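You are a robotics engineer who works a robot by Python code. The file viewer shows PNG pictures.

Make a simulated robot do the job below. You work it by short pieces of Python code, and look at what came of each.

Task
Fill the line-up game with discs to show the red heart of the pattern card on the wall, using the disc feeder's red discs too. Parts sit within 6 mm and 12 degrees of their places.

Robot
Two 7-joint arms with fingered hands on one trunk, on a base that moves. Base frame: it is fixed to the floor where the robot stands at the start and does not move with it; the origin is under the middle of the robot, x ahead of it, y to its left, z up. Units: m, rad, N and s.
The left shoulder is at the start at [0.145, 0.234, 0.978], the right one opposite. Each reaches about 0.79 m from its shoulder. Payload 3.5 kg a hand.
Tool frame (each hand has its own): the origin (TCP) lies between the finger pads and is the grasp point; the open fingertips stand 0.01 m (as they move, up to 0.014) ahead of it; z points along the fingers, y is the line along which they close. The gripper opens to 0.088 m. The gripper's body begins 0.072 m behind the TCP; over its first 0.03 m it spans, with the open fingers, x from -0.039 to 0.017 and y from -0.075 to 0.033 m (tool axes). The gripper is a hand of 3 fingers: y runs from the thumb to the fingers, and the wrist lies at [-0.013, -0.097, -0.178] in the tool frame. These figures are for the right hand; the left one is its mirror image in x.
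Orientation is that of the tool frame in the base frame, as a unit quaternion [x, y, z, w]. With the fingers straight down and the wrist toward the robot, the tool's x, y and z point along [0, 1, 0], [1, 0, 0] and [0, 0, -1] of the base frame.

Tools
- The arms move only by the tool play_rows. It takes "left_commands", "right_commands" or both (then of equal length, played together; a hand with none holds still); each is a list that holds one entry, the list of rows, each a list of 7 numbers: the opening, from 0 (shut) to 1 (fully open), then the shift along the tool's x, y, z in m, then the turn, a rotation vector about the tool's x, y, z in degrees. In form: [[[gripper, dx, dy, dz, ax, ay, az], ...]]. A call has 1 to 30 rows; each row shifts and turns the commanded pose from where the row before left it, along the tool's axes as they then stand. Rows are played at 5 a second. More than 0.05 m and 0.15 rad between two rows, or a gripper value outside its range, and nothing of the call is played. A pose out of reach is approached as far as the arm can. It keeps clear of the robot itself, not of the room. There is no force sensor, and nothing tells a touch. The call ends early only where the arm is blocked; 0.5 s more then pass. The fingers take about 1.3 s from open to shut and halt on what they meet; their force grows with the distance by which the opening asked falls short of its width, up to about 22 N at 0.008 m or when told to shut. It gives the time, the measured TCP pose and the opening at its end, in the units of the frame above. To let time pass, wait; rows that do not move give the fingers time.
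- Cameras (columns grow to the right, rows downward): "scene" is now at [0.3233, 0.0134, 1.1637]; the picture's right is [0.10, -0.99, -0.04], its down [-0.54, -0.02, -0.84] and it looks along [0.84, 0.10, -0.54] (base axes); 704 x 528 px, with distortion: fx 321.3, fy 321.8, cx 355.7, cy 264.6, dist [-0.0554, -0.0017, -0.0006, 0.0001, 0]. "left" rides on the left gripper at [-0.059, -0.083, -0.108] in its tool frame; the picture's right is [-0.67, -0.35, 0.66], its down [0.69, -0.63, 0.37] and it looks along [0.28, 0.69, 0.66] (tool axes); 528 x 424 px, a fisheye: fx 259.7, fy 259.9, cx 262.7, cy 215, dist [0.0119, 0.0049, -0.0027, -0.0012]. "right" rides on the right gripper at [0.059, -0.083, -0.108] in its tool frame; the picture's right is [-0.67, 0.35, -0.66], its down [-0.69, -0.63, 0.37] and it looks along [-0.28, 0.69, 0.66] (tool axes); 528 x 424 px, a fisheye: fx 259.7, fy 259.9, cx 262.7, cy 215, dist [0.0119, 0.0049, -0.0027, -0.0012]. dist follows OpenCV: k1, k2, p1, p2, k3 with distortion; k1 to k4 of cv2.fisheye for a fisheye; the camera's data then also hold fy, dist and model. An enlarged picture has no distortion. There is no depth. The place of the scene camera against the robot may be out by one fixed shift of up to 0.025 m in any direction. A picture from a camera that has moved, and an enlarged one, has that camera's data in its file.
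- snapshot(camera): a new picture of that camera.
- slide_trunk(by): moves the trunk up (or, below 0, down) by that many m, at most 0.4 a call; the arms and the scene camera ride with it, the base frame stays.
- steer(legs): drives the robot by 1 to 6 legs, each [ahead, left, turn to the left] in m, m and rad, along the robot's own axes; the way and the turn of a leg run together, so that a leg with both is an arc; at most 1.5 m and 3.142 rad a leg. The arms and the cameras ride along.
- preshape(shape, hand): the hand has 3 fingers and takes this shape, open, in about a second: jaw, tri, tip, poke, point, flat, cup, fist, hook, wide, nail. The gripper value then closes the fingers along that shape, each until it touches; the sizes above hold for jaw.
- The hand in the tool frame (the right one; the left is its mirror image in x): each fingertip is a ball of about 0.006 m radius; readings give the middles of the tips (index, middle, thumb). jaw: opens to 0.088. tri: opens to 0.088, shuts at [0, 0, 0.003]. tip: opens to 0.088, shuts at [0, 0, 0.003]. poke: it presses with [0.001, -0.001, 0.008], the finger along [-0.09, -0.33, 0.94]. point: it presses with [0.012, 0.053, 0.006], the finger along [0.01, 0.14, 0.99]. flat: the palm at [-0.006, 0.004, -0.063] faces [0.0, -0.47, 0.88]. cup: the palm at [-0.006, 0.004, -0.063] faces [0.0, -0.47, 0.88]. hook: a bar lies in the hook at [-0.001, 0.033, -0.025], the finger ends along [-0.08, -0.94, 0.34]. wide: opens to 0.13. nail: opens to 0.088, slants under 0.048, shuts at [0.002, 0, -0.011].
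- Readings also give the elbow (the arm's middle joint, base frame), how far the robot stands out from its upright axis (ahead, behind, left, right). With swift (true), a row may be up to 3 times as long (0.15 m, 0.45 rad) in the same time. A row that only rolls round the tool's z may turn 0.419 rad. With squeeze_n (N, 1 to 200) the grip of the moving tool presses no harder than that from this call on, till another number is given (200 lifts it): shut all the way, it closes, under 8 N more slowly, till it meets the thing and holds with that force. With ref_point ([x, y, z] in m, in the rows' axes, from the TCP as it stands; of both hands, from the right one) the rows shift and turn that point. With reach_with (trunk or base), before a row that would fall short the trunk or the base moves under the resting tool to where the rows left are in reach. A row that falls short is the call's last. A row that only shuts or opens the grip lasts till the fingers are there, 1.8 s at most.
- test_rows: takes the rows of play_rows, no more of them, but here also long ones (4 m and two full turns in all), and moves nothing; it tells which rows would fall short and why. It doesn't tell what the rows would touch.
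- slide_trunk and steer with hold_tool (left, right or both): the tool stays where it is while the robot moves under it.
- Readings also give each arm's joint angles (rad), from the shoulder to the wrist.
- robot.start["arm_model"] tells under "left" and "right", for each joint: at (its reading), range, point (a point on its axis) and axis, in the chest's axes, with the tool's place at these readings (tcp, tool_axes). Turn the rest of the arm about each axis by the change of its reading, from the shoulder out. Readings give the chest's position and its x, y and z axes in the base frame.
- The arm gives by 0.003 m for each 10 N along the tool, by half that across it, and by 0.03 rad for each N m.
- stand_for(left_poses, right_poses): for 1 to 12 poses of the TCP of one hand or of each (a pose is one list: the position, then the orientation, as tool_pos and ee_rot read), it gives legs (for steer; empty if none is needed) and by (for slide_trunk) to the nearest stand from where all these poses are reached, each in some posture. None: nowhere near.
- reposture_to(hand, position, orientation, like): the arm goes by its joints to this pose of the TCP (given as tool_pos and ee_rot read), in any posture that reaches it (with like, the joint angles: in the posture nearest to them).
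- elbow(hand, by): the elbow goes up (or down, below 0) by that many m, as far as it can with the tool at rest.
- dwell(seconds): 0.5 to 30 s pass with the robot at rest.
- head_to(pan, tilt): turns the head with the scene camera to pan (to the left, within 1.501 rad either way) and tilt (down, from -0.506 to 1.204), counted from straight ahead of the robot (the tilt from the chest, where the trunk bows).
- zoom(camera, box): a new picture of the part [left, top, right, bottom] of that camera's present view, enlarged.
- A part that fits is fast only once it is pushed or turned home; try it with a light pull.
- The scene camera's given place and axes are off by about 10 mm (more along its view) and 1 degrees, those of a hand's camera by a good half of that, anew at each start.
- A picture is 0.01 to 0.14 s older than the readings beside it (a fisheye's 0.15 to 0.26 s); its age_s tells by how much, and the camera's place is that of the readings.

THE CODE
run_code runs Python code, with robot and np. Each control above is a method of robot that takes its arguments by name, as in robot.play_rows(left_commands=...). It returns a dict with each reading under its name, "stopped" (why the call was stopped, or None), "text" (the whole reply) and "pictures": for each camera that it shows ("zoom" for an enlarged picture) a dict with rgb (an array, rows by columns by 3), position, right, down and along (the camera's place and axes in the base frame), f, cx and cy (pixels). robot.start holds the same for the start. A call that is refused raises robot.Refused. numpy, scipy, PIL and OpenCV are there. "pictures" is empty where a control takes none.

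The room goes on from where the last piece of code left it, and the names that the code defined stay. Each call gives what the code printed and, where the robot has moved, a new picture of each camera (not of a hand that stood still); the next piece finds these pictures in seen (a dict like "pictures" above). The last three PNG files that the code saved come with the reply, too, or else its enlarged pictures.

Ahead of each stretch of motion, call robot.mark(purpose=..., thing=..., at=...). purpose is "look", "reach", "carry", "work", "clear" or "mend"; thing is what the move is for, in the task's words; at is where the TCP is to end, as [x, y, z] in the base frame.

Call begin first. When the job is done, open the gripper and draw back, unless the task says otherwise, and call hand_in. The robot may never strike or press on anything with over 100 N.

Request:
begin()

```text
The code runs in /workdir/runs/start0.
clock: 0.0
left_tool_pos: [0.5257, 0.1963, 0.9402]
left_ee_rot: [0.707, 0.707, -0.001, -0.001]
left_opening: 0.0878
left_shape: jaw
left_fingertips: [[-0.0053, 0.0492, 0.0021], [0.0085, 0.0502, 0.0028], [0.0003, -0.0504, 0.0013]]
left_joint angles: [1.707, 1.375, -0.744, 2.215, 2.021, -2.039, 1.888]
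left_elbow: [0.3303, 0.4631, 1.0287]
right_tool_pos: [0.4918, -0.2964, 1.0296]
right_ee_rot: [0.707, 0.707, -0.001, 0.0]
right_opening: 0.0877
right_shape: jaw
right_fingertips: [[0.005, 0.0489, 0.0019], [-0.0089, 0.0492, 0.0025], [-0.0003, -0.0503, 0.0005]]
right_joint angles: [1.696, 1.724, -0.539, 2.086, -2.157, 2.014, -2.944]
right_elbow: [0.2407, -0.506, 1.0663]
trunk travel left (down, up): [-0.075, 0.38]
robot x, y, heading: [0.0034, -0.0005, 0.002]
stands out: [0.589, 0.26, 0.532, 0.572]
chest position: [0.0862, -0.0007, 0.9787]
chest axes: [[0.9282, 0.0001, -0.3722], [0.0, 1.0, 0.0003], [0.3722, -0.0003, 0.9282]]
head pan, tilt: [0.105, 0.188]
at 0 s; pictures: scene, right, left
```

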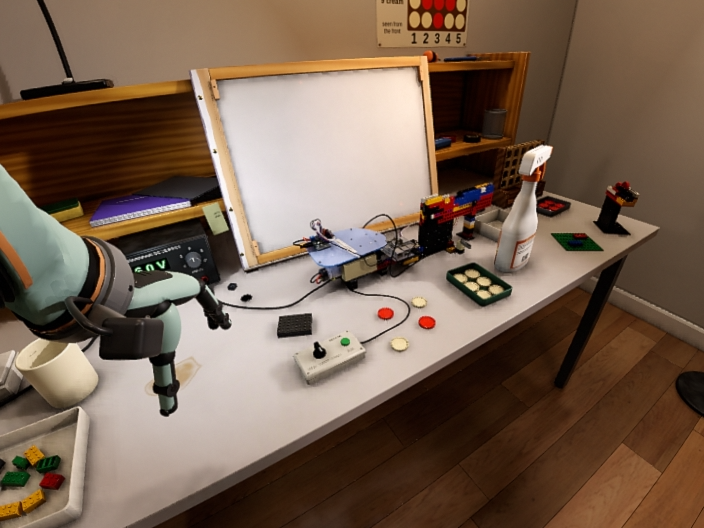

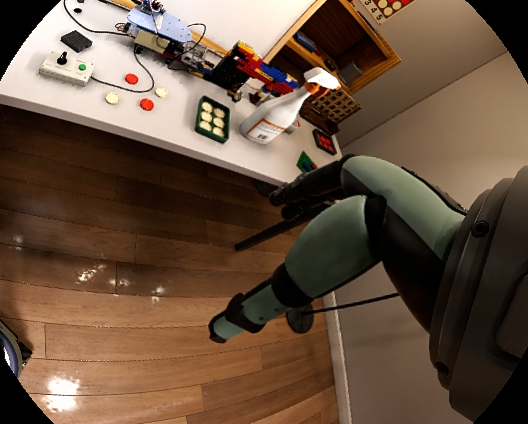

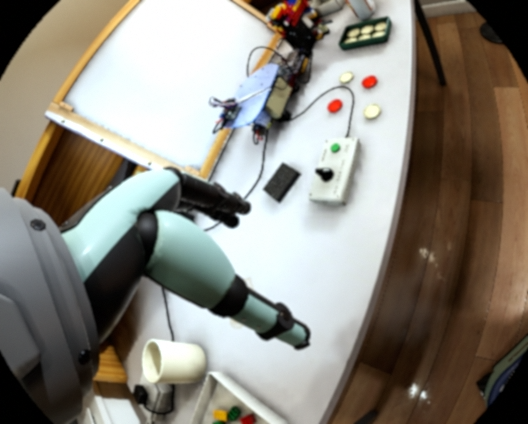

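```python
import numpy as np, cv2
from PIL import Image
print(robot.start.keys())
print(robot.start['text'])
for k,v in robot.start['pictures'].items():
    print(k,{a:b for a,b in v.items() if a!='rgb'})
def Z(cam,box,name):
    r=robot.zoom(camera=cam,box=box)
    p=r['pictures']['zoom']
    Image.fromarray(p['rgb']).save(name+'.png')
    return p
z1=Z('scene',[270,190,450,390],'z1')
z2=Z('scene',[400,120,620,320],'z2')
z3=Z('scene',[350,0,500,90],'z3')
print({a:b for a,b in z1.items() if a!='rgb'})
print(robot.start['arm_model'])
```

```text
dict_keys(['stopped', 'text', 'clock', 'left_tool_pos', 'left_ee_rot', 'left_opening', 'left_shape', 'left_fingertips', 'left_joint angles', 'left_elbow', 'right_tool_pos', 'right_ee_rot', 'right_opening', 'right_shape', 'right_fingertips', 'right_joint angles', 'right_elbow', 'trunk travel left (down, up)', 'robot x, y, heading', 'stands out', 'chest position', 'chest axes', 'head pan, tilt', 'pictures', 'arm_model'])
clock: 0.0
left_tool_pos: [0.5257, 0.1963, 0.9402]
left_ee_rot: [0.707, 0.707, -0.001, -0.001]
left_opening: 0.0878
left_shape: jaw
left_fingertips: [[-0.0053, 0.0492, 0.0021], [0.0085, 0.0502, 0.0028], [0.0003, -0.0504, 0.0013]]
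left_joint angles: [1.707, 1.375, -0.744, 2.215, 2.021, -2.039, 1.888]
left_elbow: [0.3303, 0.4631, 1.0287]
right_tool_pos: [0.4918, -0.2964, 1.0296]
right_ee_rot: [0.707, 0.707, -0.001, 0.0]
right_opening: 0.0877
right_shape: jaw
right_fingertips: [[0.005, 0.0489, 0.0019], [-0.0089, 0.0492, 0.0025], [-0.0003, -0.0503, 0.0005]]
right_joint angles: [1.696, 1.724, -0.539, 2.086, -2.157, 2.014, -2.944]
right_elbow: [0.2407, -0.506, 1.0663]
trunk travel left (down, up): [-0.075, 0.38]
robot x, y, heading: [0.0034, -0.0005, 0.002]
stands out: [0.589, 0.26, 0.532, 0.572]
chest position: [0.0862, -0.0007, 0.9787]
chest axes: [[0.9282, 0.0001, -0.3722], [0.0, 1.0, 0.0003], [0.3722, -0.0003, 0.9282]]
head pan, tilt: [0.105, 0.188]
scene {'position': array([0.3233, 0.0134, 1.1637]), 'right': array([ 0.0966, -0.9946, -0.039 ]), 'down': array([-0.5387, -0.0193, -0.8423]), 'along': array([ 0.8369,  0.1024, -0.5377]), 'f': 321.3, 'cx': 355.7, 'cy': 264.6, 'fy': 321.8, 'dist': array([-0.0554, -0.0017, -0.0006,  0.0001,  0.    ]), 'model': 'radial', 'age_s': 0.116}
right {'position': array([ 0.4106, -0.2374,  1.1352]), 'right': array([ 0.3488, -0.6695,  0.6558]), 'down': array([-0.6299, -0.6856, -0.3648]), 'along': array([ 0.6939, -0.286 , -0.6609]), 'f': 259.7, 'cx': 262.7, 'cy': 215.0, 'fy': 259.9, 'dist': array([ 0.0119,  0.0049, -0.0027, -0.0012]), 'model': 'fisheye', 'age_s': 0.202}
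left {'position': array([0.4422, 0.1374, 1.0483]), 'right': array([-0.3482, -0.6711, -0.6545]), 'down': array([-0.6309,  0.6842, -0.3658]), 'along': array([ 0.6933,  0.2855, -0.6617]), 'f': 259.7, 'cx': 262.7, 'cy': 215.0, 'fy': 259.9, 'dist': array([ 0.0119,  0.0049, -0.0027, -0.0012]), 'model': 'fisheye', 'age_s': 0.232}
{'position': array([0.3233, 0.0134, 1.1637]), 'right': array([ 0.0966, -0.9946, -0.039 ]), 'down': array([-0.5387, -0.0193, -0.8423]), 'along': array([ 0.8369,  0.1024, -0.5377]), 'f': 834.6, 'cx': 340.5, 'cy': 194.7, 'age_s': 0.116}
{'left': {'at': [1.70658, 1.37584, -0.74368, 2.21482, 2.02127, -2.03854, 1.8888], 'range': [[-1.15192, 2.96706], [-0.40143, 2.56563], [-2.56563, 2.56563], [0.03491, 2.51327], [-2.86234, 2.86234], [-2.86234, 2.86234], [-3.00197, 3.00197]], 'point': [[0.0354, 0.1733, -0.0001], [0.055, 0.234, 0.0216], [0.0974, 0.3082, 0.0508], [0.2104, 0.4657, 0.1387], [0.2396, 0.3901, 0.19], [0.2606, 0.2092, 0.2581], [0.3077, 0.2093, 0.2298]], 'axis': [[0.0012, -0.9554, -0.2953], [-0.1397, -0.2925, 0.946], [-0.4692, -0.8217, -0.3234], [0.7363, -0.1619, -0.6569], [-0.1081, 0.9303, -0.3505], [-0.8524, 0.2698, -0.448], [-0.8574, -0.0002, 0.5146]], 'slides': [False, False, False, False, False, False, False], 'tcp': [0.4171, 0.1966, 0.1296], 'tool_axes': [[-0.0008, 1.0, -0.0008], [0.927, 0.001, 0.375], [0.375, -0.0005, -0.927]]}, 'right': {'at': [1.69716, 1.72369, -0.53983, 2.08567, -2.15758, 2.01428, -2.94402], 'range': [[-1.15192, 2.96706], [-0.40143, 2.56563], [-2.56563, 2.56563], [0.03491, 2.51327], [-2.86234, 2.86234], [-2.86234, 2.86234], [-3.00197, 3.00197]], 'point': [[0.0353, -0.1727, 0.0], [0.055, -0.2335, 0.0216], [0.068, -0.3184, 0.0497], [0.1096, -0.5065, 0.1398], [0.1436, -0.4556, 0.2137], [0.1962, -0.3077, 0.3284], [0.2434, -0.3077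, 0.3001]], 'axis': [[-0.0014, -0.9553, 0.2958], [0.1302, -0.2934, -0.9471], [0.1439, -0.9395, 0.3109], [-0.9085, -0.0009, 0.418], [0.2707, 0.7608, 0.5898], [0.3413, 0.8489, -0.4036], [0.8574, -0.0002, -0.5146]], 'slides': [False, False, False, False, False, False, False], 'tcp': [0.3527, -0.2951, 0.1999], 'tool_axes': [[-0.0001, 1.0, -0.0005], [0.927, 0.0003, 0.375], [0.375, -0.0004, -0.927]]}}
at 0 s; pictures: z1.png, z2.png, z3.png
```

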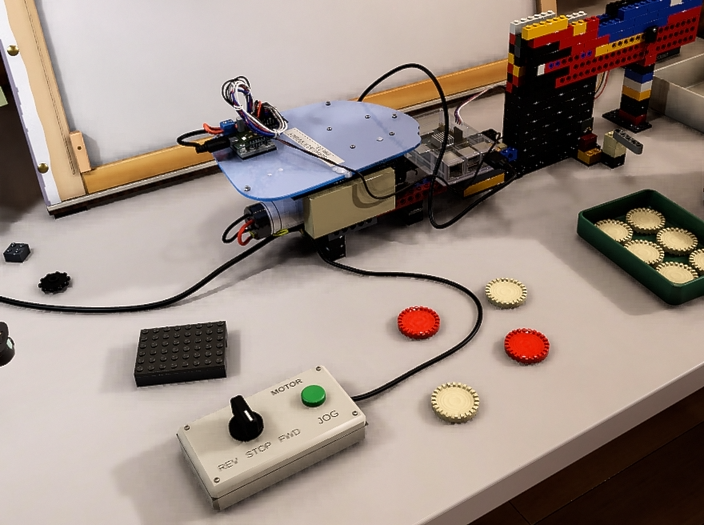

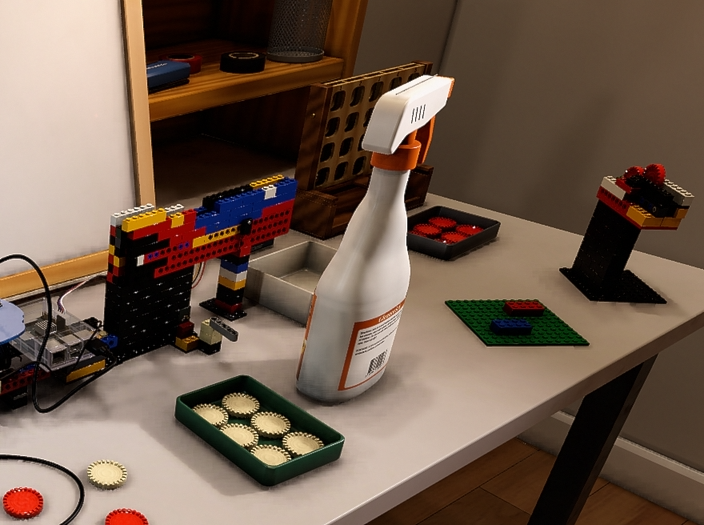

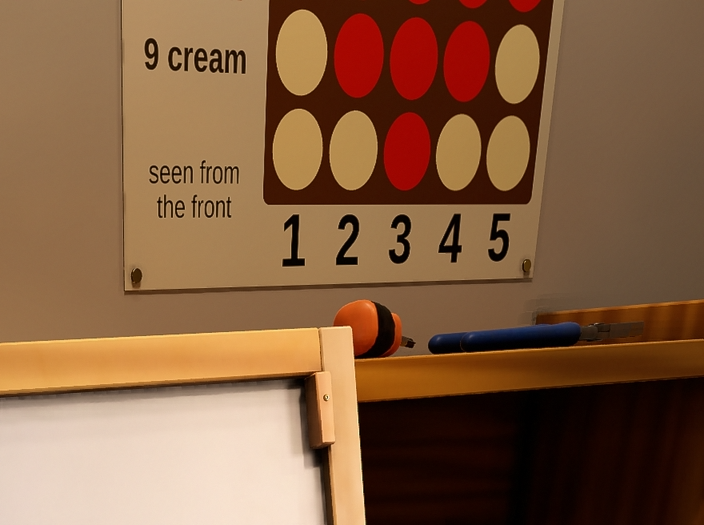

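```python
robot.mark(purpose="look", thing="pattern card", at=[0.4918,-0.2964,1.0296])
r=robot.head_to(pan=-0.2,tilt=-0.15)
print(r['text'])
p=r['pictures'].get('scene') or robot.snapshot(camera='scene')['pictures']['scene']
S1=p
Image.fromarray(p['rgb']).save('s1.png')
```

```text
clock: 1.2
left_tool_pos: [0.5259, 0.196, 0.9406]
left_ee_rot: [0.707, 0.707, -0.001, -0.001]
left_opening: 0.0878
left_shape: jaw
left_fingertips: [[-0.0053, 0.0492, 0.0021], [0.0085, 0.0502, 0.0028], [0.0003, -0.0504, 0.0013]]
left_joint angles: [1.709, 1.374, -0.745, 2.213, 2.023, -2.04, 1.89]
left_elbow: [0.3291, 0.4632, 1.028]
right_tool_pos: [0.4921, -0.2967, 1.0291]
right_ee_rot: [0.707, 0.707, -0.001, 0.0]
right_opening: 0.0877
right_shape: jaw
right_fingertips: [[0.005, 0.0489, 0.0019], [-0.0089, 0.0492, 0.0025], [-0.0003, -0.0503, 0.0005]]
right_joint angles: [1.695, 1.724, -0.539, 2.086, -2.155, 2.012, -2.944]
right_elbow: [0.2407, -0.506, 1.0663]
trunk travel left (down, up): [-0.075, 0.38]
robot x, y, heading: [0.0034, -0.0005, 0.002]
stands out: [0.589, 0.26, 0.532, 0.572]
chest position: [0.0863, -0.0007, 0.9787]
chest axes: [[0.9281, 0.0001, -0.3722], [0.0, 1.0, 0.0003], [0.3722, -0.0003, 0.9281]]
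head pan, tilt: [-0.199, -0.148]
at 1 s; pictures: scene, s1.png
```

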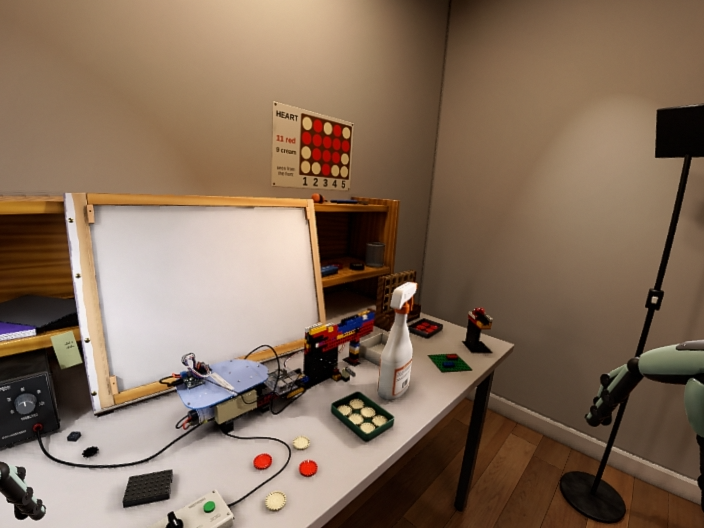

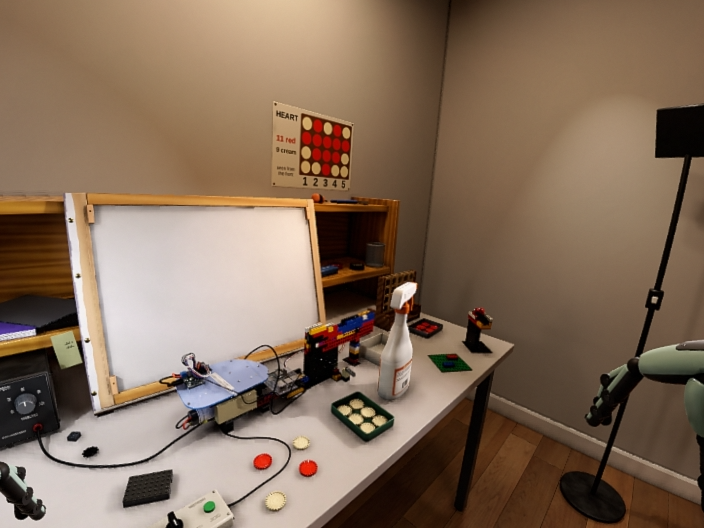

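```python
z1=Z('scene',[250,90,380,200],'z1')
z2=Z('scene',[360,255,510,370],'z2')
z3=Z('scene',[270,295,400,400],'z3')
```

```text
at 1 s; pictures: z1.png, z2.png, z3.png
```

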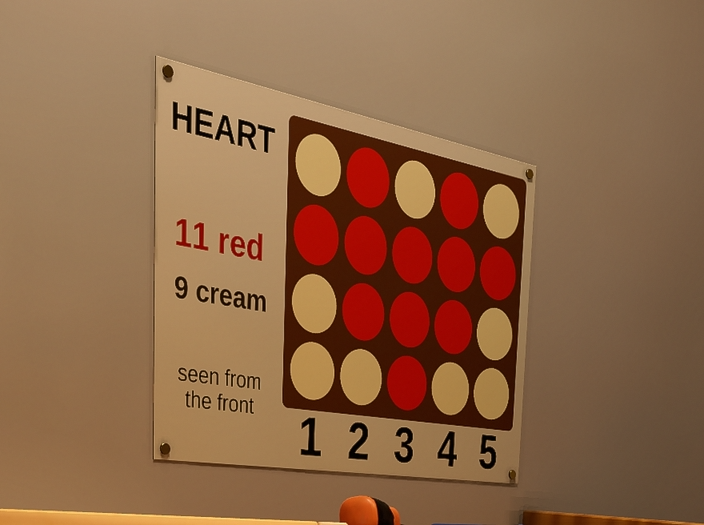

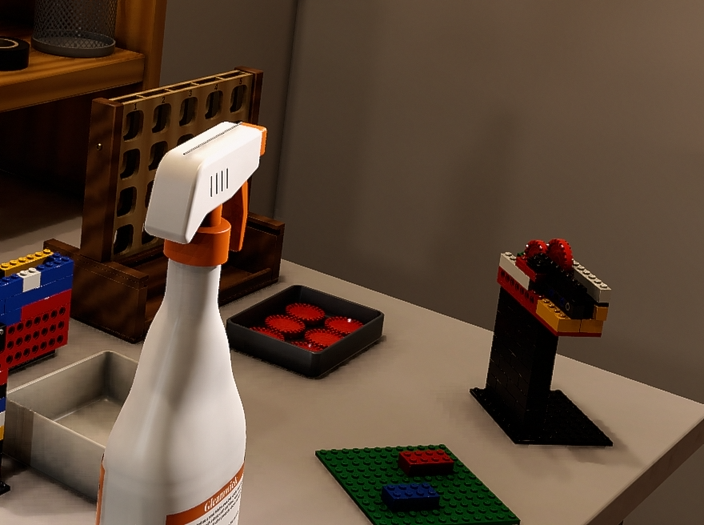

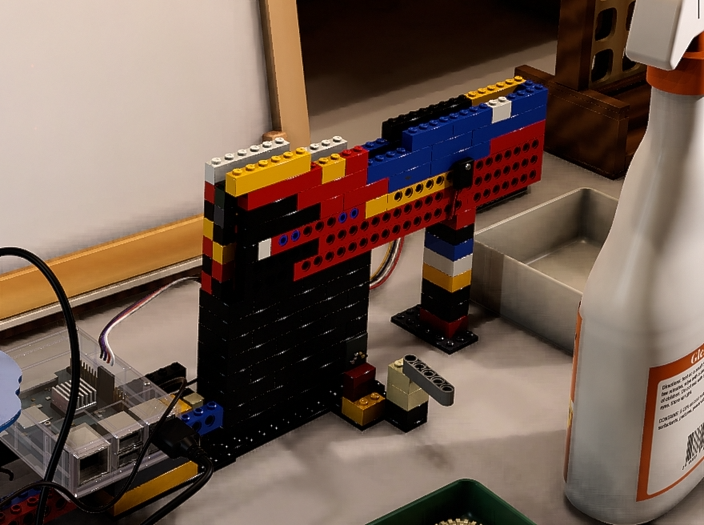

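```python
from scipy.spatial.transform import Rotation as Rot
def ray(p,uv):
    u,v=uv
    f=p['f']; fy=p.get('fy',f)
    K=np.array([[f,0,p['cx']],[0,fy,p['cy']],[0,0,1.]])
    pt=np.array([[[u,v]]],float)
    m=p.get('model')
    if m=='fisheye':
        x,y=cv2.fisheye.undistortPoints(pt,K,np.array(p['dist'],float).reshape(4,1))[0,0]
    elif m=='radial':
        x,y=cv2.undistortPointsIter(pt,K,np.array(p['dist'],float),None,None,(3,100,1e-10))[0,0]
    else:
        x,y=(u-p['cx'])/f,(v-p['cy'])/fy
    d=x*np.array(p['right'])+y*np.array(p['down'])+np.array(p['along'])
    return np.array(p['position'],float),d/np.linalg.norm(d)
def proj(p,X):
    X=np.atleast_2d(np.array(X,float))-np.array(p['position'])
    c=np.stack([X@p['right'],X@p['down'],X@p['along']],1)
    f=p['f']; fy=p.get('fy',f)
    m=p.get('model')
    if m=='fisheye':
        r=np.hypot(c[:,0],c[:,1]); th=np.arctan2(r,c[:,2]); k=p['dist']
        td=th*(1+k[0]*th**2+k[1]*th**4+k[2]*th**6+k[3]*th**8)
        x=td*c[:,0]/np.maximum(r,1e-12); y=td*c[:,1]/np.maximum(r,1e-12)
    else:
        x=c[:,0]/c[:,2]; y=c[:,1]/c[:,2]
        if m=='radial':
            k1,k2,p1,p2,k3=p['dist']; r2=x*x+y*y; s=1+k1*r2+k2*r2**2+k3*r2**3
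            x,y=x*s+2*p1*x*y+p2*(r2+2*x*x), y*s+p1*(r2+2*y*y)+2*p2*x*y
    o=np.stack([f*x+p['cx'],fy*y+p['cy']],1)
    return o[0] if len(o)==1 else o
def onz(p,uv,z):
    o,d=ray(p,uv); return o+d*(z-o[2])/d[2]
def tri(obs):
    A=np.zeros((3,3));b=np.zeros(3);R=[]
    for p,uv in obs:
        o,d=ray(p,uv); M=np.eye(3)-np.outer(d,d); A+=M;b+=M@o;R.append((o,M))
    X=np.linalg.solve(A,b)
    return X,[round(float(np.linalg.norm(M@(X-o))),4) for o,M in R]
np.set_printoptions(precision=4,suppress=True,linewidth=160)
P0=robot.start['pictures']
s,l,rr=P0['scene'],P0['left'],P0['right']
for n,a,b,c in [('red1',(385.5,313.5),(334.5,105.5),(131.5,78.5)),('red2',(427,322.5),(369.5,81.5),(146.5,104.5)),('cr1',(419,302),(346.5,77.5),(161,92.5)),('cr2',(399.5,344),(372.5,111.5),(112,98.5)),('jog',(345,341.5),(335,148),(82,68))]:
    print(n,tri([(s,a),(l,b),(rr,c)]),tri([(l,b),(rr,c)]))
zr=Z('right',[180,20,370,190],'z1')
zl=Z('left',[250,0,420,140],'z2')
```

```text
red1 (array([0.8293, 0.0274, 0.735 ]), [0.0146, 0.0097, 0.0051]) (array([0.8367, 0.0332, 0.7359]), [0.0016, 0.0016])
red2 (array([ 0.8067, -0.0525,  0.7346]), [0.0154, 0.0101, 0.0056]) (array([ 0.814 , -0.0466,  0.7353]), [0.0015, 0.0015])
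cr1 (array([ 0.8679, -0.0412,  0.7346]), [0.0147, 0.0096, 0.0055]) (array([ 0.8757, -0.0353,  0.7347]), [0.0011, 0.0011])
cr2 (array([0.7489, 0.0003, 0.733 ]), [0.0145, 0.009, 0.0057]) (array([0.755 , 0.0059, 0.7344]), [0.0011, 0.0011])
jog (array([0.7312, 0.0952, 0.7518]), [0.0131, 0.0093, 0.004]) (array([0.7367, 0.1   , 0.7537]), [0.0024, 0.0024])
at 1 s; pictures: z1.png, z2.png
```

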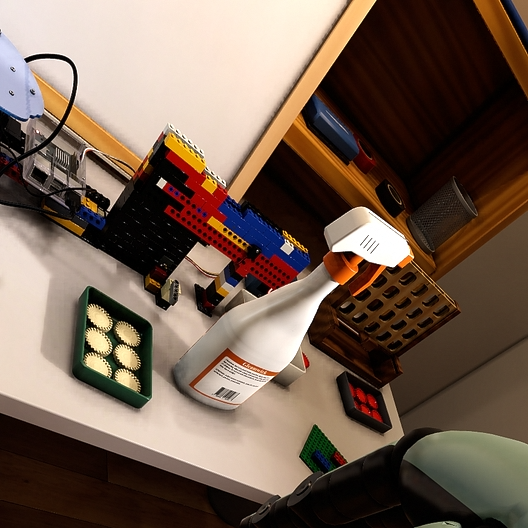

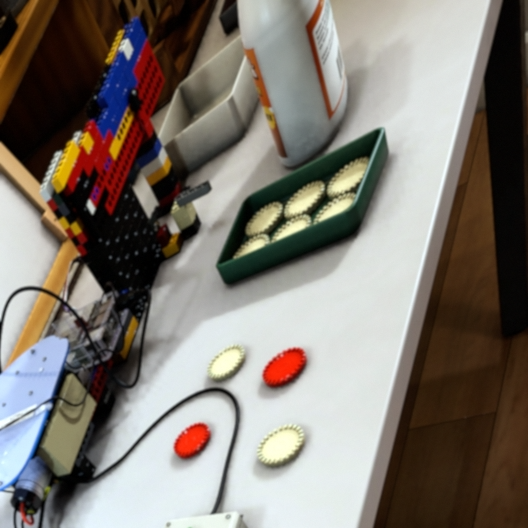

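```python
from scipy.optimize import least_squares
def adj(p,dt,rv=(0,0,0)):
    q=dict(p); R=Rot.from_rotvec(rv).as_matrix()
    q['position']=np.array(p['position'])+dt
    for k in ('right','down','along'): q[k]=R@np.array(p[k])
    return q
def T(r,h):
    R=Rot.from_quat(r[h+'_ee_rot']).as_matrix(); return np.array(r[h+'_tool_pos']),R
pl,Rl=T(robot.start,'left')
tips=[pl+Rl@np.array(t) for t in robot.start['left_fingertips']]
print(proj(s,tips))
pr,Rr=T(r,'right')
tipsr=[pr+Rr@np.array(t) for t in r['right_fingertips']]
print(proj(S1,tipsr), proj(S1,tips))
def crop(p,box,k,name,marks=()):
    im=Image.fromarray(p['rgb']).crop(box).resize(((box[2]-box[0])*k,(box[3]-box[1])*k),Image.BICUBIC)
    a=np.array(im)
    for m in marks:
        c=(int(round((m[0]+.5-box[0])*k)),int(round((m[1]+.5-box[1])*k)))
        cv2.drawMarker(a,c,(0,255,255),cv2.MARKER_CROSS,12,1)
    Image.fromarray(a).save(name+'.png')
crop(s,(130,280,270,430),5,'c1',proj(s,tips))
crop(S1,(560,330,704,470),5,'c2',proj(S1,tipsr))
for n,uv in [('edgeL',(127,527)),('edgeM',(450,345)),('corner',(658,228)),('farcorner',(543,192))]:
    print(n,onz(s,uv,0.73))
```

```text
[[225.4139 311.0933]
 [214.3706 310.4716]
 [170.0445 386.0967]]
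[[576.0047 405.8944]
 [586.9879 404.8615]
 [687.8461 487.0285]] [[ 40.414  491.7411]
 [ 26.0714 490.8383]
 [-17.6192 577.5159]]
edgeL [0.4211 0.309  0.73  ]
edgeM [ 0.7388 -0.0987  0.73  ]
corner [ 1.2335 -0.7964  0.73  ]
farcorner [ 1.5279 -0.5616  0.73  ]
at 1 s; pictures: c1.png, c2.png
```

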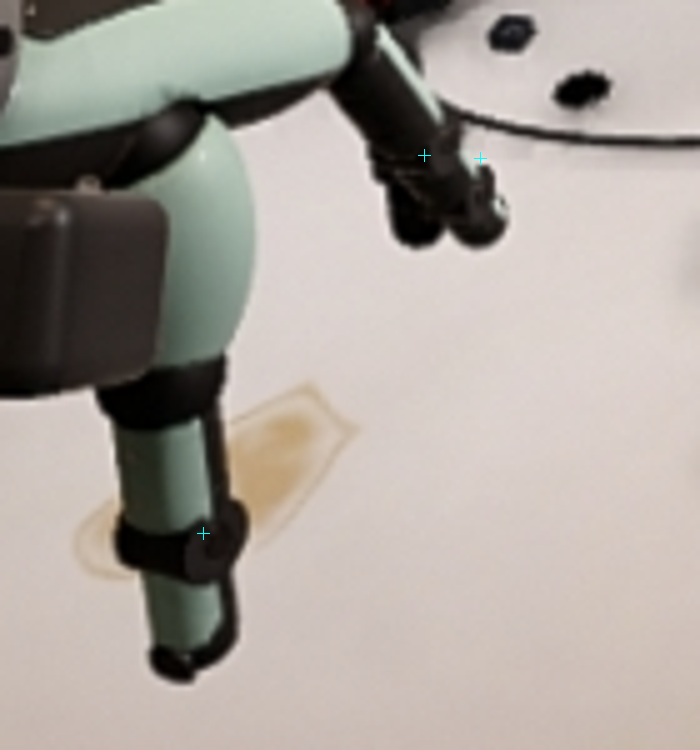

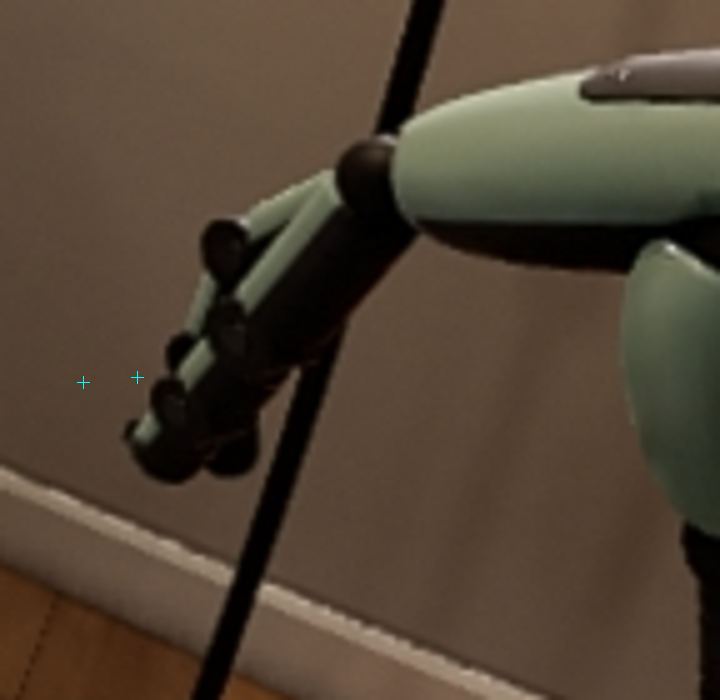

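```python
def adjc(p,x):
    # x: dt in camera axes(3), rv in camera axes (3), dt in base axes(3)
    C=np.stack([p['right'],p['down'],p['along']],1)
    U,_,Vt=np.linalg.svd(C); C=U@Vt
    q=dict(p); q['position']=np.array(p['position'])+C@x[:3]+(x[6:9] if len(x)>6 else 0)
    C2=C@Rot.from_rotvec(x[3:6]).as_matrix()
    q['right'],q['down'],q['along']=C2[:,0],C2[:,1],C2[:,2]
    return q
pts={'red1':[(385.5,313.5),(334.5,105.5),(131.5,78.5),(262.5,461)],'red2':[(427,322.5),(369.5,81.5),(146.5,104.5),(308,467.5)],'cr1':[(419,302),(346.5,77.5),(161,92.5),(301,442.5)],'cr2':[(399.5,344),(372.5,111.5),(112,98.5),(276,501)],'jog':[(345,341.5),(335,148),(82,68),(209.5,507)]}
def res(x):
    xs,xl,xr=x[:9],x[9:15],x[15:21]
    cams=[adjc(s,xs),adjc(l,xl),adjc(rr,xr),adjc(S1,xs)]
    o=[]
    for i,(n,uvs) in enumerate(pts.items()):
        X=x[21+3*i:24+3*i]
        for c,uv in zip(cams,uvs): o+=list(proj(c,X)-uv)
    o+=list((proj(cams[0],tips)-np.array([(225.1,323.5),(212.7,323.5),(165.5,409.5)])).ravel()/1.5)
    o+=list((proj(cams[3],tipsr[:2])-np.array([(593.5,419.9),(605.5,419.1)])).ravel()/1.5)
    o+=list(xs[:3]/0.008)+list(xs[3:6]/0.012)+list(xs[6:9]/0.014)
    for y in (xl,xr): o+=list(y[:3]/0.004)+list(y[3:]/0.007)
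    return np.array(o)
x0=np.concatenate([np.zeros(21)]+[tri([(l,v[1]),(rr,v[2])])[0] for v in pts.values()])
sol=least_squares(res,x0); print(sol.x[:21],sol.x[21:].reshape(-1,3),sol.fun[:50])
XS=sol.x[:9].copy()
sa,S1a=adjc(s,XS),adjc(S1,XS)
for n,uv in [('edgeL',(127,527)),('edgeM',(450,345)),('corner',(658,228)),('farcorner',(543,192))]:
    print(n,onz(sa,uv,0.73))
def topmap(p,z,x0,x1,y0,y1,res=0.0015,ang=0,org=(0,0)):
    xs=np.arange(x1,x0,-res); ys=np.arange(y1,y0,-res)
    Yg,Xg=np.meshgrid(ys,xs)
    c,s_=np.cos(ang),np.sin(ang)
    W=np.stack([org[0]+c*Xg.ravel()-s_*Yg.ravel(),org[1]+s_*Xg.ravel()+c*Yg.ravel(),np.full(Xg.size,z)],1)
    uv=proj(p,W).astype(np.float32)
    return cv2.remap(p['rgb'],uv[:,0].reshape(Xg.shape),uv[:,1].reshape(Xg.shape),cv2.INTER_CUBIC)
Image.fromarray(topmap(sa,0.73,0.3,1.8,-1.0,0.6,0.002)).save('m.png')
```

```text
[ 0.0018 -0.0055  0.0088  0.0034 -0.0021  0.0082  0.0074  0.0063  0.0005  0.0038 -0.0005 -0.0026  0.0033  0.0066  0.0013  0.0013  0.0018  0.0011 -0.0045
  0.0021  0.0008] [[ 0.8334  0.026   0.7355]
 [ 0.8101 -0.0539  0.7357]
 [ 0.8718 -0.043   0.7351]
 [ 0.7518 -0.0009  0.7344]
 [ 0.7348  0.094   0.7532]] [-0.1431 -0.2368  0.2519  0.0631 -0.0498  0.1226 -0.0259 -0.0905 -0.2213 -0.3215  0.2219 -0.1365  0.1475  0.199  -0.1652  0.1844 -0.1652 -0.0237  0.0365
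 -0.3453  0.1603  0.2776 -0.2997  0.1397  0.0849  0.2672 -0.112  -0.1766 -0.1859  0.2731 -0.1921 -0.2644  0.1843  0.4924  0.1181  0.3521  0.1183 -0.5592
  0.1385 -0.3092 -0.4977  0.9067  0.1009  0.4579  0.3901 -1.0113  0.5759  0.1973  0.015  -0.2308]
edgeL [0.4417 0.32   0.73  ]
edgeM [ 0.758  -0.0909  0.73  ]
corner [ 1.2417 -0.7822  0.73  ]
farcorner [ 1.5415 -0.554   0.73  ]
at 1 s; pictures: m.png
```

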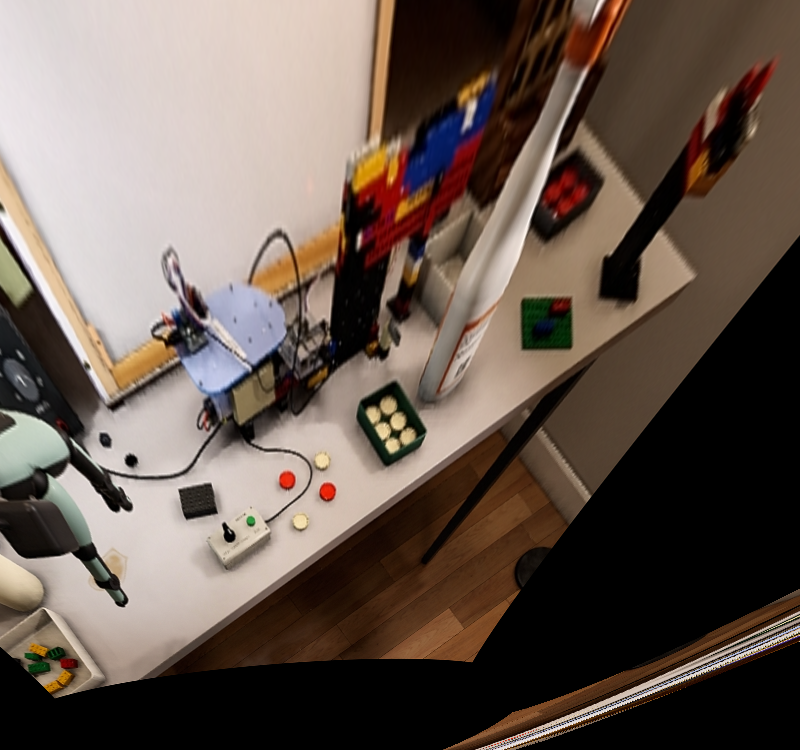

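```python
C0=np.array([1.2417,-0.7822]); eb=np.array([0.4417,0.32])-C0; eb/=np.linalg.norm(eb); ea=np.array([eb[1],-eb[0]])
HD=np.arctan2(ea[1],ea[0]); print(ea,eb,HD)
def D(X): 
    d=np.array(X[:2])-C0; return np.array([d@ea,d@eb]+list(X[2:]))
def W(a,b,z=None):
    v=C0+a*ea+b*eb
    return np.array([v[0],v[1]]+([] if z is None else [z]))
for n,p,uv,z in [('lampbase',S1a,(593,496),0.02),('lampbaseL',S1a,(559,484),0.02),('wall1',S1a,(492,410),0),('wall2',S1a,(700,508),0),('leg',S1a,(460,510),0),
  ('green tray',sa,(479,283),0.745),('bottle',sa,(511,264),0.73),('black tray',sa,(551,205),0.745),('stand',sa,(611,228),0.73),('plate',sa,(577,242),0.73),('greytray',sa,(492,219),0.76),('jog',sa,(345,341.5),.753),('knob',sa,(319,350),.76),
  ('red1',sa,(385.5,313.5),.735),('red2',sa,(427,322.5),.735),('cr1',sa,(419,302),.735),('cr2',sa,(399.5,344),.735),('gameFL',S1a,(389,329),0.73),('gameFR',S1a,(420,315),0.73),('feeder foot',sa,(467,237),0.73)]:
    X=onz(p,uv,z); print(n,X,D(X))
print('robot',D([0,0]))
z1=Z('scene',[460,295,505,360],'z1')
z2=Z('scene',[365,262,430,335],'z2')
z3=Z('right',[275,85,345,155],'z3')
```

```text
[0.8093 0.5874] [-0.5874  0.8093] 0.6278461781946123
lampbase [ 1.1645 -1.3005  0.02  ] [-0.3669 -0.3741  0.02  ]
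lampbaseL [ 1.2517 -1.1951  0.02  ] [-0.2345 -0.34    0.02  ]
wall1 [ 1.8013 -1.2091  0.    ] [ 0.2021 -0.6742  0.    ]
wall2 [ 0.9889 -1.7653  0.    ] [-0.782  -0.6471  0.    ]
leg [ 1.2323 -0.6978  0.    ] [0.042  0.0738 0.    ]
green tray [ 0.929  -0.1768  0.745 ] [0.1026 0.6737 0.745 ]
bottle [ 1.0321 -0.2796  0.73  ] [0.1256 0.5299 0.73  ]
black tray [ 1.3765 -0.5122  0.745 ] [0.2677 0.1393 0.745 ]
stand [ 1.238 -0.637  0.73 ] [0.0822 0.1197 0.73  ]
plate [ 1.1486 -0.494   0.73  ] [0.094  0.2879 0.73  ]
greytray [ 1.2307 -0.2794  0.76  ] [0.2865 0.4133 0.76  ]
jog [0.7362 0.0945 0.753 ] [0.1058 1.0064 0.753 ]
knob [0.7079 0.1345 0.76  ] [0.1065 1.0555 0.76  ]
red1 [0.8333 0.0257 0.735 ] [0.144  0.8937 0.735 ]
red2 [ 0.81   -0.0543  0.735 ] [0.0782 0.8426 0.735 ]
cr1 [ 0.8719 -0.0433  0.735 ] [0.1347 0.8152 0.735 ]
cr2 [ 0.752  -0.0007  0.735 ] [0.0627 0.9201 0.735 ]
gameFL [ 1.3977 -0.3753  0.73  ] [0.3653 0.2377 0.73  ]
gameFR [ 1.529  -0.5489  0.73  ] [0.3696 0.0201 0.73  ]
feeder foot [ 1.1739 -0.2002  0.73  ] [0.287  0.5108 0.73  ]
robot [-0.5454  1.3624]
at 1 s; pictures: z1.png, z2.png, z3.png
```

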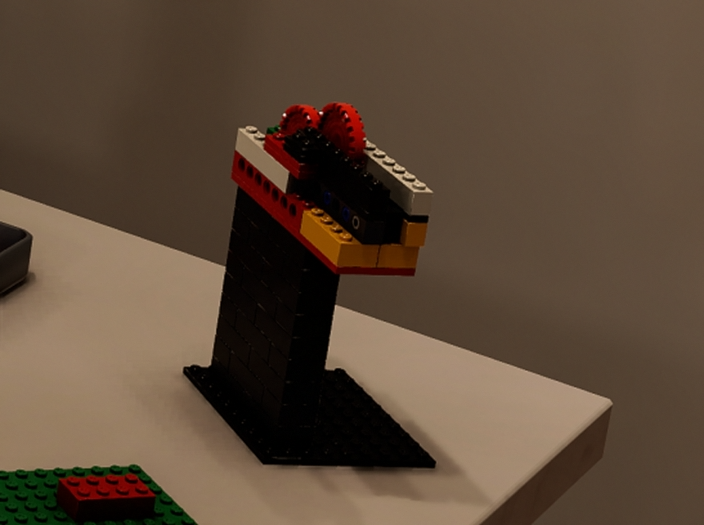

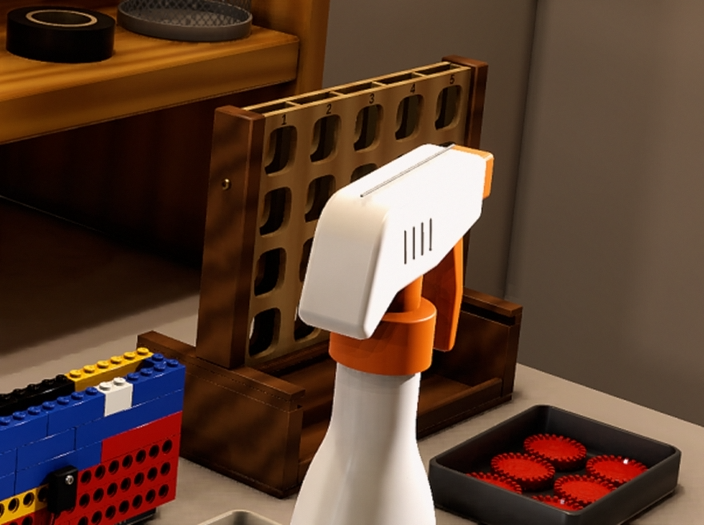

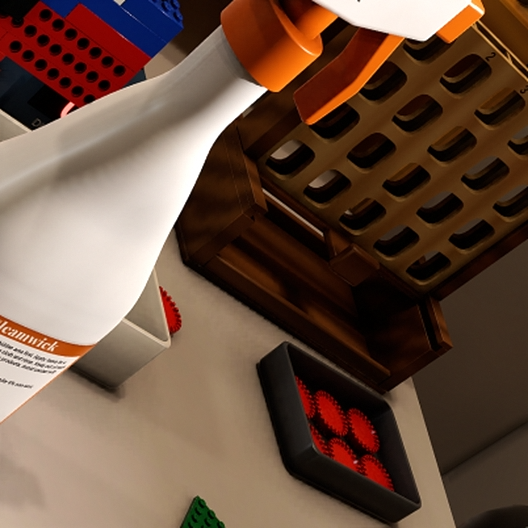

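```python
def on_a(p,uv,a):
    o,d=ray(p,uv); n=np.array([ea[0],ea[1],0]); t=(a-D(o)[0])/(d@n); return o+t*d
xl,xr=sol.x[9:15].copy(),sol.x[15:21].copy()
z2a=adjc(z2,XS); z3a=adjc(z3,xr); z1a=adjc(z1,XS)
print('bottle top',D(on_a(z2a,(430,146),0.125)),'nozzle',D(on_a(z2a,(492,160),0.125)),'back',D(on_a(z2a,(305,320),0.125)))
print('game base FL',D(onz(z2a,(283,497),0.73)),'FR',D(onz(z2a,(512,395),0.73)),'BL',D(onz(z2a,(150,440),0.73)))
print(tri([(z2a,(283,497)),(z3a,(181,262))]),tri([(z2a,(512,395)),(z3a,(381,394))]))
for a in (0.41,0.42,0.43): print('top',D(on_a(z2a,(262,106),a)),D(on_a(z2a,(455,66),a)))
print('stand base',[D(onz(z1a,uv,0.733)) for uv in [(183,371),(264,463),(436,465),(342,371)]])
print('red behind',D(onz(z3a,(165,312),0.735)))
AM=robot.start['arm_model']
def fk(h,q,full=False):
    m=AM[h]; R=np.eye(3); t=np.zeros(3); P=[];A=[]
    for i in range(7):
        ax=np.array(m['axis'][i]); ax=ax/np.linalg.norm(ax); pt=np.array(m['point'][i])
        P.append(R@pt+t); A.append(R@ax)
        Ri=Rot.from_rotvec(ax*(q[i]-m['at'][i])).as_matrix()
        t=R@(pt-Ri@pt)+t; R=R@Ri
    Rt=np.array(m['tool_axes']).T
    U,_,Vt=np.linalg.svd(Rt); Rt=U@Vt
    return R@np.array(m['tcp'])+t,R@Rt,np.array(P),np.array(A)
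def chest(r): return np.array(r['chest position']),np.array(r['chest axes']).T
cp,cR=chest(r)
p_,R_,P_,A_=fk('right',r['right_joint angles'])
print(cp+cR@p_,cR@R_); print(P_@cR.T+cp)
print(np.linalg.norm(np.diff(P_,axis=0),axis=1))
```

```text
bottle top [0.125  0.5145 1.012 ] nozzle [0.125  0.475  1.0005] back [0.125  0.5756 0.9648]
game base FL [0.3551 0.2569 0.73  ] FR [0.3574 0.0406 0.73  ] BL [0.4447 0.2562 0.73  ]
(array([ 1.3264, -0.3483,  0.7527]), [0.0014, 0.0014]) (array([ 1.4354, -0.5072,  0.7578]), [0.0019, 0.0019])
top [0.41   0.2301 0.9174] [0.41   0.0539 0.9145]
top [0.42   0.2169 0.9131] [0.42   0.0381 0.9102]
top [0.43   0.2036 0.9088] [0.43   0.0223 0.9059]
stand base [array([0.1322, 0.1262, 0.733 ]), array([0.072 , 0.1802, 0.733 ]), array([0.0238, 0.1247, 0.733 ]), array([0.0854, 0.0687, 0.733 ])]
red behind [0.2982 0.3033 0.735 ]
[ 0.488  -0.2956  1.0324] [[-0.0021  0.9999  0.0018]
 [ 1.      0.0021  0.0004]
 [ 0.0004  0.0018 -0.9999]]
[[ 0.1191 -0.1734  0.9655]
 [ 0.1454 -0.2342  0.9782]
 [ 0.1679 -0.3191  0.9994]
 [ 0.24   -0.5073  1.0674]
 [ 0.2991 -0.4564  1.1232]
 [ 0.3908 -0.3086  1.21  ]
 [ 0.424  -0.3085  1.1661]]
[0.0675 0.0904 0.2127 0.096  0.1944 0.055 ]
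at 1 s; pictures: none, as the robot has not moved
```

```python
def rodr(ax,th):
    K=np.array([[0,-ax[2],ax[1]],[ax[2],0,-ax[0]],[-ax[1],ax[0],0]]); return np.eye(3)+np.sin(th)*K+(1-np.cos(th))*K@K
MD={}
for h in ('left','right'):
    m=AM[h]; ax=np.array(m['axis']); ax/=np.linalg.norm(ax,axis=1)[:,None]
    U,_,Vt=np.linalg.svd(np.array(m['tool_axes']).T)
    MD[h]=dict(ax=ax,pt=np.array(m['point']),at=np.array(m['at']),tcp=np.array(m['tcp']),Rt=U@Vt,rng=np.array(m['range']))
def fk(h,q):
    m=MD[h]; R=np.eye(3); t=np.zeros(3); P=np.zeros((7,3));A=np.zeros((7,3))
    for i in range(7):
        pt=m['pt'][i]; P[i]=R@pt+t; A[i]=R@m['ax'][i]
        Ri=rodr(m['ax'][i],q[i]-m['at'][i]); t=R@(pt-Ri@pt)+t; R=R@Ri
    return R@m['tcp']+t,R@m['Rt'],P,A
def logR(R): return cv2.Rodrigues(R)[0].ravel()
def ik(h,q,p,R,it=30,qn=None,kn=0.0):
    q=np.array(q,float); rng=MD[h]['rng']
    for _ in range(it):
        pc,Rc,P,A=fk(h,q); e=np.concatenate([p-pc,0.2*logR(R@Rc.T)])
        if np.linalg.norm(e)<2e-4: break
        J=np.concatenate([np.cross(A,pc-P).T,0.2*A.T])
        Ji=J.T@np.linalg.inv(J@J.T+1e-4*np.eye(6)); dq=Ji@e
        if qn is not None: dq+=(np.eye(7)-Ji@J)@(kn*(qn-q))
        dq*=min(1,0.3/max(1e-9,np.abs(dq).max()))
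        q=np.clip(q+dq,rng[:,0]+.02,rng[:,1]-.02)
    return q,np.linalg.norm(e)
def Rz(t): return rodr(np.array([0,0,1.]),t)
Rdown=np.array([[0,1,0],[1,0,0],[0,0,-1.]])   # y = +a
def Rd(yaw): return Rz(yaw)@Rdown
Rins=np.array([[0,0,1],[0,-1,0],[1,0,0.]])  # columns x=up,y=-b,z=+a
def interp(p0,R0,p1,R1,n):
    w=logR(R1@R0.T)
    return [(p0+(p1-p0)*k/n,Rot.from_rotvec(w*k/n).as_matrix()@R0) for k in range(1,n+1)]
def segdist(a,b,c,d,n=12):
    A=a+(b-a)*np.linspace(0,1,n)[:,None]; v=d-c
    t=np.clip((A-c)@v/(v@v),0,1); return np.linalg.norm(A-(c+t[:,None]*v),axis=1).min()
BOT=[(np.array([.125,.53,.76]),np.array([.125,.53,.86]),.045),(np.array([.125,.53,.86]),np.array([.125,.53,.98]),.025),(np.array([.125,.57,.985]),np.array([.125,.485,.995]),.022)]
def botclear(P,p,R):
    caps=[(P[1],P[3],.06),(P[3],P[5],.05),(P[5],P[6],.045),(P[6],p+R@np.array([-.01,-.03,-.08]),.045),(p+R@np.array([.059,-.083,-.108]),p+R@np.array([.03,-.083,-.13]),.03)]
    return min(segdist(a,b,c,d)-r1-r2 for a,b,r1 in caps for c,d,r2 in BOT)
def evalstand(a,b,hd,dz,pitch=0.3,verbose=False):
    cR_=Rz(hd)@rodr(np.array([0,1.,0]),pitch); cp_=np.array([a,b,0])+Rz(hd)@np.array([0.07,0,0.979+dz])
    q=np.array(r['right_joint angles']); qn=q.copy()
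    pc,Rc,_,_=fk('right',q); pc=cp_+cR_@pc; Rc=cR_@Rc
    def go(q,pc,Rc,p1,R1):
        for p,R in interp(pc,Rc,np.array(p1),R1,6):
            q,e=ik('right',q,cR_.T@(p-cp_),cR_.T@R,qn=qn,kn=0.03)
        return q,p,R,e
    out=[]
    q0,p0,R0,e=go(q,pc,Rc,(0.25,0.3,1.05),Rd(-0.6))
    for n,wp,p1,R1 in [('ins1',None,(.415,.22,.93),Rins),('ins5',None,(.415,.05,.93),Rins),('redtray',None,(.27,.14,.74),Rd(-.8)),('feeder',None,(.1,.1,.87),Rd(-.8)),
        ('tray',(0.1,.67,1.05),(.10,.66,.74),Rd(.6)),('cr2',(0.1,.67,1.05),(.063,.92,.74),Rd(.9)),('red1',(0.1,.67,1.05),(.144,.894,.74),Rd(.9))]:
        q,p,R=q0,p0,R0
        if wp: q,p,R,e=go(q,p,R,wp,R1)
        q,p,R,e=go(q,p,R,p1,R1)
        _,_,P,_=fk('right',q); P=P@cR_.T+cp_
        rng=MD['right']['rng']; mg=np.minimum(q-rng[:,0],rng[:,1]-q)
        out.append((n,round(e,3),round(botclear(P,p,R),3),np.round(q,2),np.round(P[3],2)))
    return out
for cfg in [(-.33,.55,0,.1),(-.33,.65,0,.15),(-.33,.65,0,.25),(-.36,.5,.3,.15),(-.33,.72,-.3,.15)]:
    print(cfg)
    for o in evalstand(*cfg): print('  ',o)
```

```text
(-0.33, 0.55, 0, 0.1)
   ('ins1', np.float64(0.067), np.float64(0.101), array([ 2.11,  0.67, -2.55,  1.5 , -2.84,  1.63,  0.63]), array([0.09, 0.27, 1.16]))
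   ('ins5', np.float64(0.115), np.float64(0.225), array([ 2.  ,  0.97, -2.55,  1.38, -2.84,  1.32,  0.82]), array([0.06, 0.18, 1.14]))
   ('redtray', np.float64(0.009), np.float64(0.23), array([ 1.06,  1.26, -1.06,  1.64, -2.84,  1.46, -1.91]), array([-0.04,  0.07,  1.01]))
   ('feeder', np.float64(0.0), np.float64(0.236), array([ 0.83,  2.08, -0.91,  2.35, -2.55,  1.25, -1.65]), array([-0.19,  0.04,  1.2 ]))
   ('tray', np.float64(0.031), np.float64(0.001), array([ 1.67,  0.36, -1.67,  1.87, -2.84,  1.38, -1.96]), array([0.09, 0.33, 1.02]))
   ('cr2', np.float64(0.114), np.float64(0.04), array([ 1.65, -0.38, -1.31,  0.61, -2.68,  1.03, -2.64]), array([-0.01,  0.53,  0.98]))
   ('red1', np.float64(0.085), np.float64(0.001), array([ 1.7 , -0.38, -1.12,  0.24, -2.49,  0.84, -2.98]), array([-0.  ,  0.53,  1.  ]))
(-0.33, 0.65, 0, 0.15)
   ('ins1', np.float64(0.098), np.float64(0.072), array([ 1.94,  0.76, -2.55,  1.36, -2.84,  1.47,  0.81]), array([0.09, 0.33, 1.16]))
   ('ins5', np.float64(0.181), np.float64(0.207), array([ 1.64,  1.09, -2.34,  1.08, -2.84,  1.13,  0.86]), array([0.03, 0.22, 1.12]))
   ('redtray', np.float64(0.0), np.float64(0.226), array([ 0.83,  1.21, -0.83,  1.32, -2.79,  1.15, -2.07]), array([-0.07,  0.16,  1.02]))
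   ('feeder', np.float64(0.0), np.float64(0.236), array([ 0.73,  2.07, -1.1 ,  2.06, -2.53,  0.82, -1.59]), array([-0.19,  0.13,  1.24]))
   ('tray', np.float64(0.077), np.float64(-0.001), array([ 1.58,  0.61, -1.83,  2.04, -2.84,  1.26, -1.83]), array([0.08, 0.35, 1.06]))
   ('cr2', np.float64(0.009), np.float64(0.019), array([ 1.47, -0.15, -1.51,  1.19, -2.84,  1.13, -2.41]), array([0.02, 0.56, 0.99]))
   ('red1', np.float64(0.0), np.float64(0.016), array([ 1.37, -0.1 , -1.27,  1.05, -2.83,  1.06, -2.77]), array([0.02, 0.54, 0.97]))
(-0.33, 0.65, 0, 0.25)
   ('ins1', np.float64(0.09), np.float64(0.071), array([ 1.63,  0.59, -2.55,  0.98, -2.84,  1.4 ,  0.9 ]), array([0.08, 0.35, 1.16]))
   ('ins5', np.float64(0.109), np.float64(0.151), array([ 1.17,  0.65, -2.55,  0.1 , -2.84,  0.72,  1.19]), array([0.01, 0.29, 1.05]))
   ('redtray', np.float64(0.0), np.float64(0.213), array([ 0.82,  0.96, -0.88,  0.96, -2.84,  0.89, -2.  ]), array([-0.05,  0.2 ,  1.07]))
   ('feeder', np.float64(0.0), np.float64(0.236), array([ 0.42,  1.78, -0.9 ,  1.91, -2.83,  0.86, -1.45]), array([-0.17,  0.11,  1.26]))
   ('tray', np.float64(0.106), np.float64(0.009), array([ 1.55,  0.41, -2.08,  1.76, -2.84,  1.08, -1.5 ]), array([0.08, 0.4 , 1.13]))
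   ('cr2', np.float64(0.01), np.float64(0.084), array([ 1.27, -0.31, -1.59,  0.77, -2.84,  0.8 , -2.4 ]), array([-0.03,  0.58,  1.04]))
   ('red1', np.float64(0.0), np.float64(0.074), array([ 1.25, -0.33, -1.28,  0.49, -2.71,  0.64, -2.84]), array([-0.03,  0.59,  1.05]))
(-0.36, 0.5, 0.3, 0.15)
   ('ins1', np.float64(0.086), np.float64(0.086), array([ 1.97,  0.9 , -2.55,  1.58, -2.84,  1.76,  0.69]), array([0.13, 0.28, 1.18]))
   ('ins5', np.float64(0.15), np.float64(0.218), array([ 1.86,  1.25, -2.55,  1.52, -2.84,  1.53,  0.8 ]), array([0.1 , 0.17, 1.18]))
   ('redtray', np.float64(0.007), np.float64(0.23), array([ 0.66,  1.45, -0.9 ,  1.68, -2.84,  1.32, -1.63]), array([-0.01,  0.06,  1.07]))
   ('feeder', np.float64(0.0), np.float64(0.236), array([ 0.9 ,  2.25, -1.43,  2.44, -2.81,  1.07, -1.19]), array([-0.12,  0.05,  1.27]))
   ('tray', np.float64(0.046), np.float64(-0.024), array([ 1.65,  0.52, -1.83,  1.84, -2.84,  1.32, -1.67]), array([0.12, 0.37, 1.07]))
   ('cr2', np.float64(0.056), np.float64(0.085), array([ 1.56, -0.38, -1.18,  0.29, -2.71,  0.84, -2.64]), array([-0.04,  0.57,  1.02]))
   ('red1', np.float64(0.035), np.float64(0.053), array([ 1.53, -0.28, -1.18,  0.35, -2.6 ,  0.8 , -2.78]), array([-0.02,  0.55,  1.01]))
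(-0.33, 0.72, -0.3, 0.15)
   ('ins1', np.float64(0.054), np.float64(0.067), array([ 1.76,  0.41, -2.55,  0.66, -2.84,  0.99,  0.8 ]), array([0.01, 0.36, 1.08]))
   ('ins5', np.float64(0.053), np.float64(0.163), array([ 1.4 ,  0.56, -0.19,  0.15, -1.88, -0.29, -2.1 ]), array([-0.03,  0.3 ,  1.04]))
   ('redtray', np.float64(0.0), np.float64(0.184), array([ 1.24,  0.68, -0.82,  0.62, -2.73,  0.97, -2.54]), array([-0.07,  0.28,  1.  ]))
   ('feeder', np.float64(0.0), np.float64(0.236), array([ 0.85,  1.47, -0.69,  1.68, -2.57,  1.24, -2.37]), array([-0.26,  0.16,  1.1 ]))
   ('tray', np.float64(0.036), np.float64(0.022), array([ 1.3 ,  0.52, -1.48,  1.87, -2.84,  1.16, -2.47]), array([-0.05,  0.33,  0.98]))
   ('cr2', np.float64(0.0), np.float64(0.084), array([ 1.38, -0.27, -1.47,  1.17, -2.84,  1.08, -2.7 ]), array([-0.04,  0.56,  0.97]))
   ('red1', np.float64(0.003), np.float64(0.068), array([ 1.42, -0.28, -1.33,  0.9 , -2.61,  0.93, -2.98]), array([-0.04,  0.56,  0.98]))
at 1 s; pictures: none, as the robot has not moved
```

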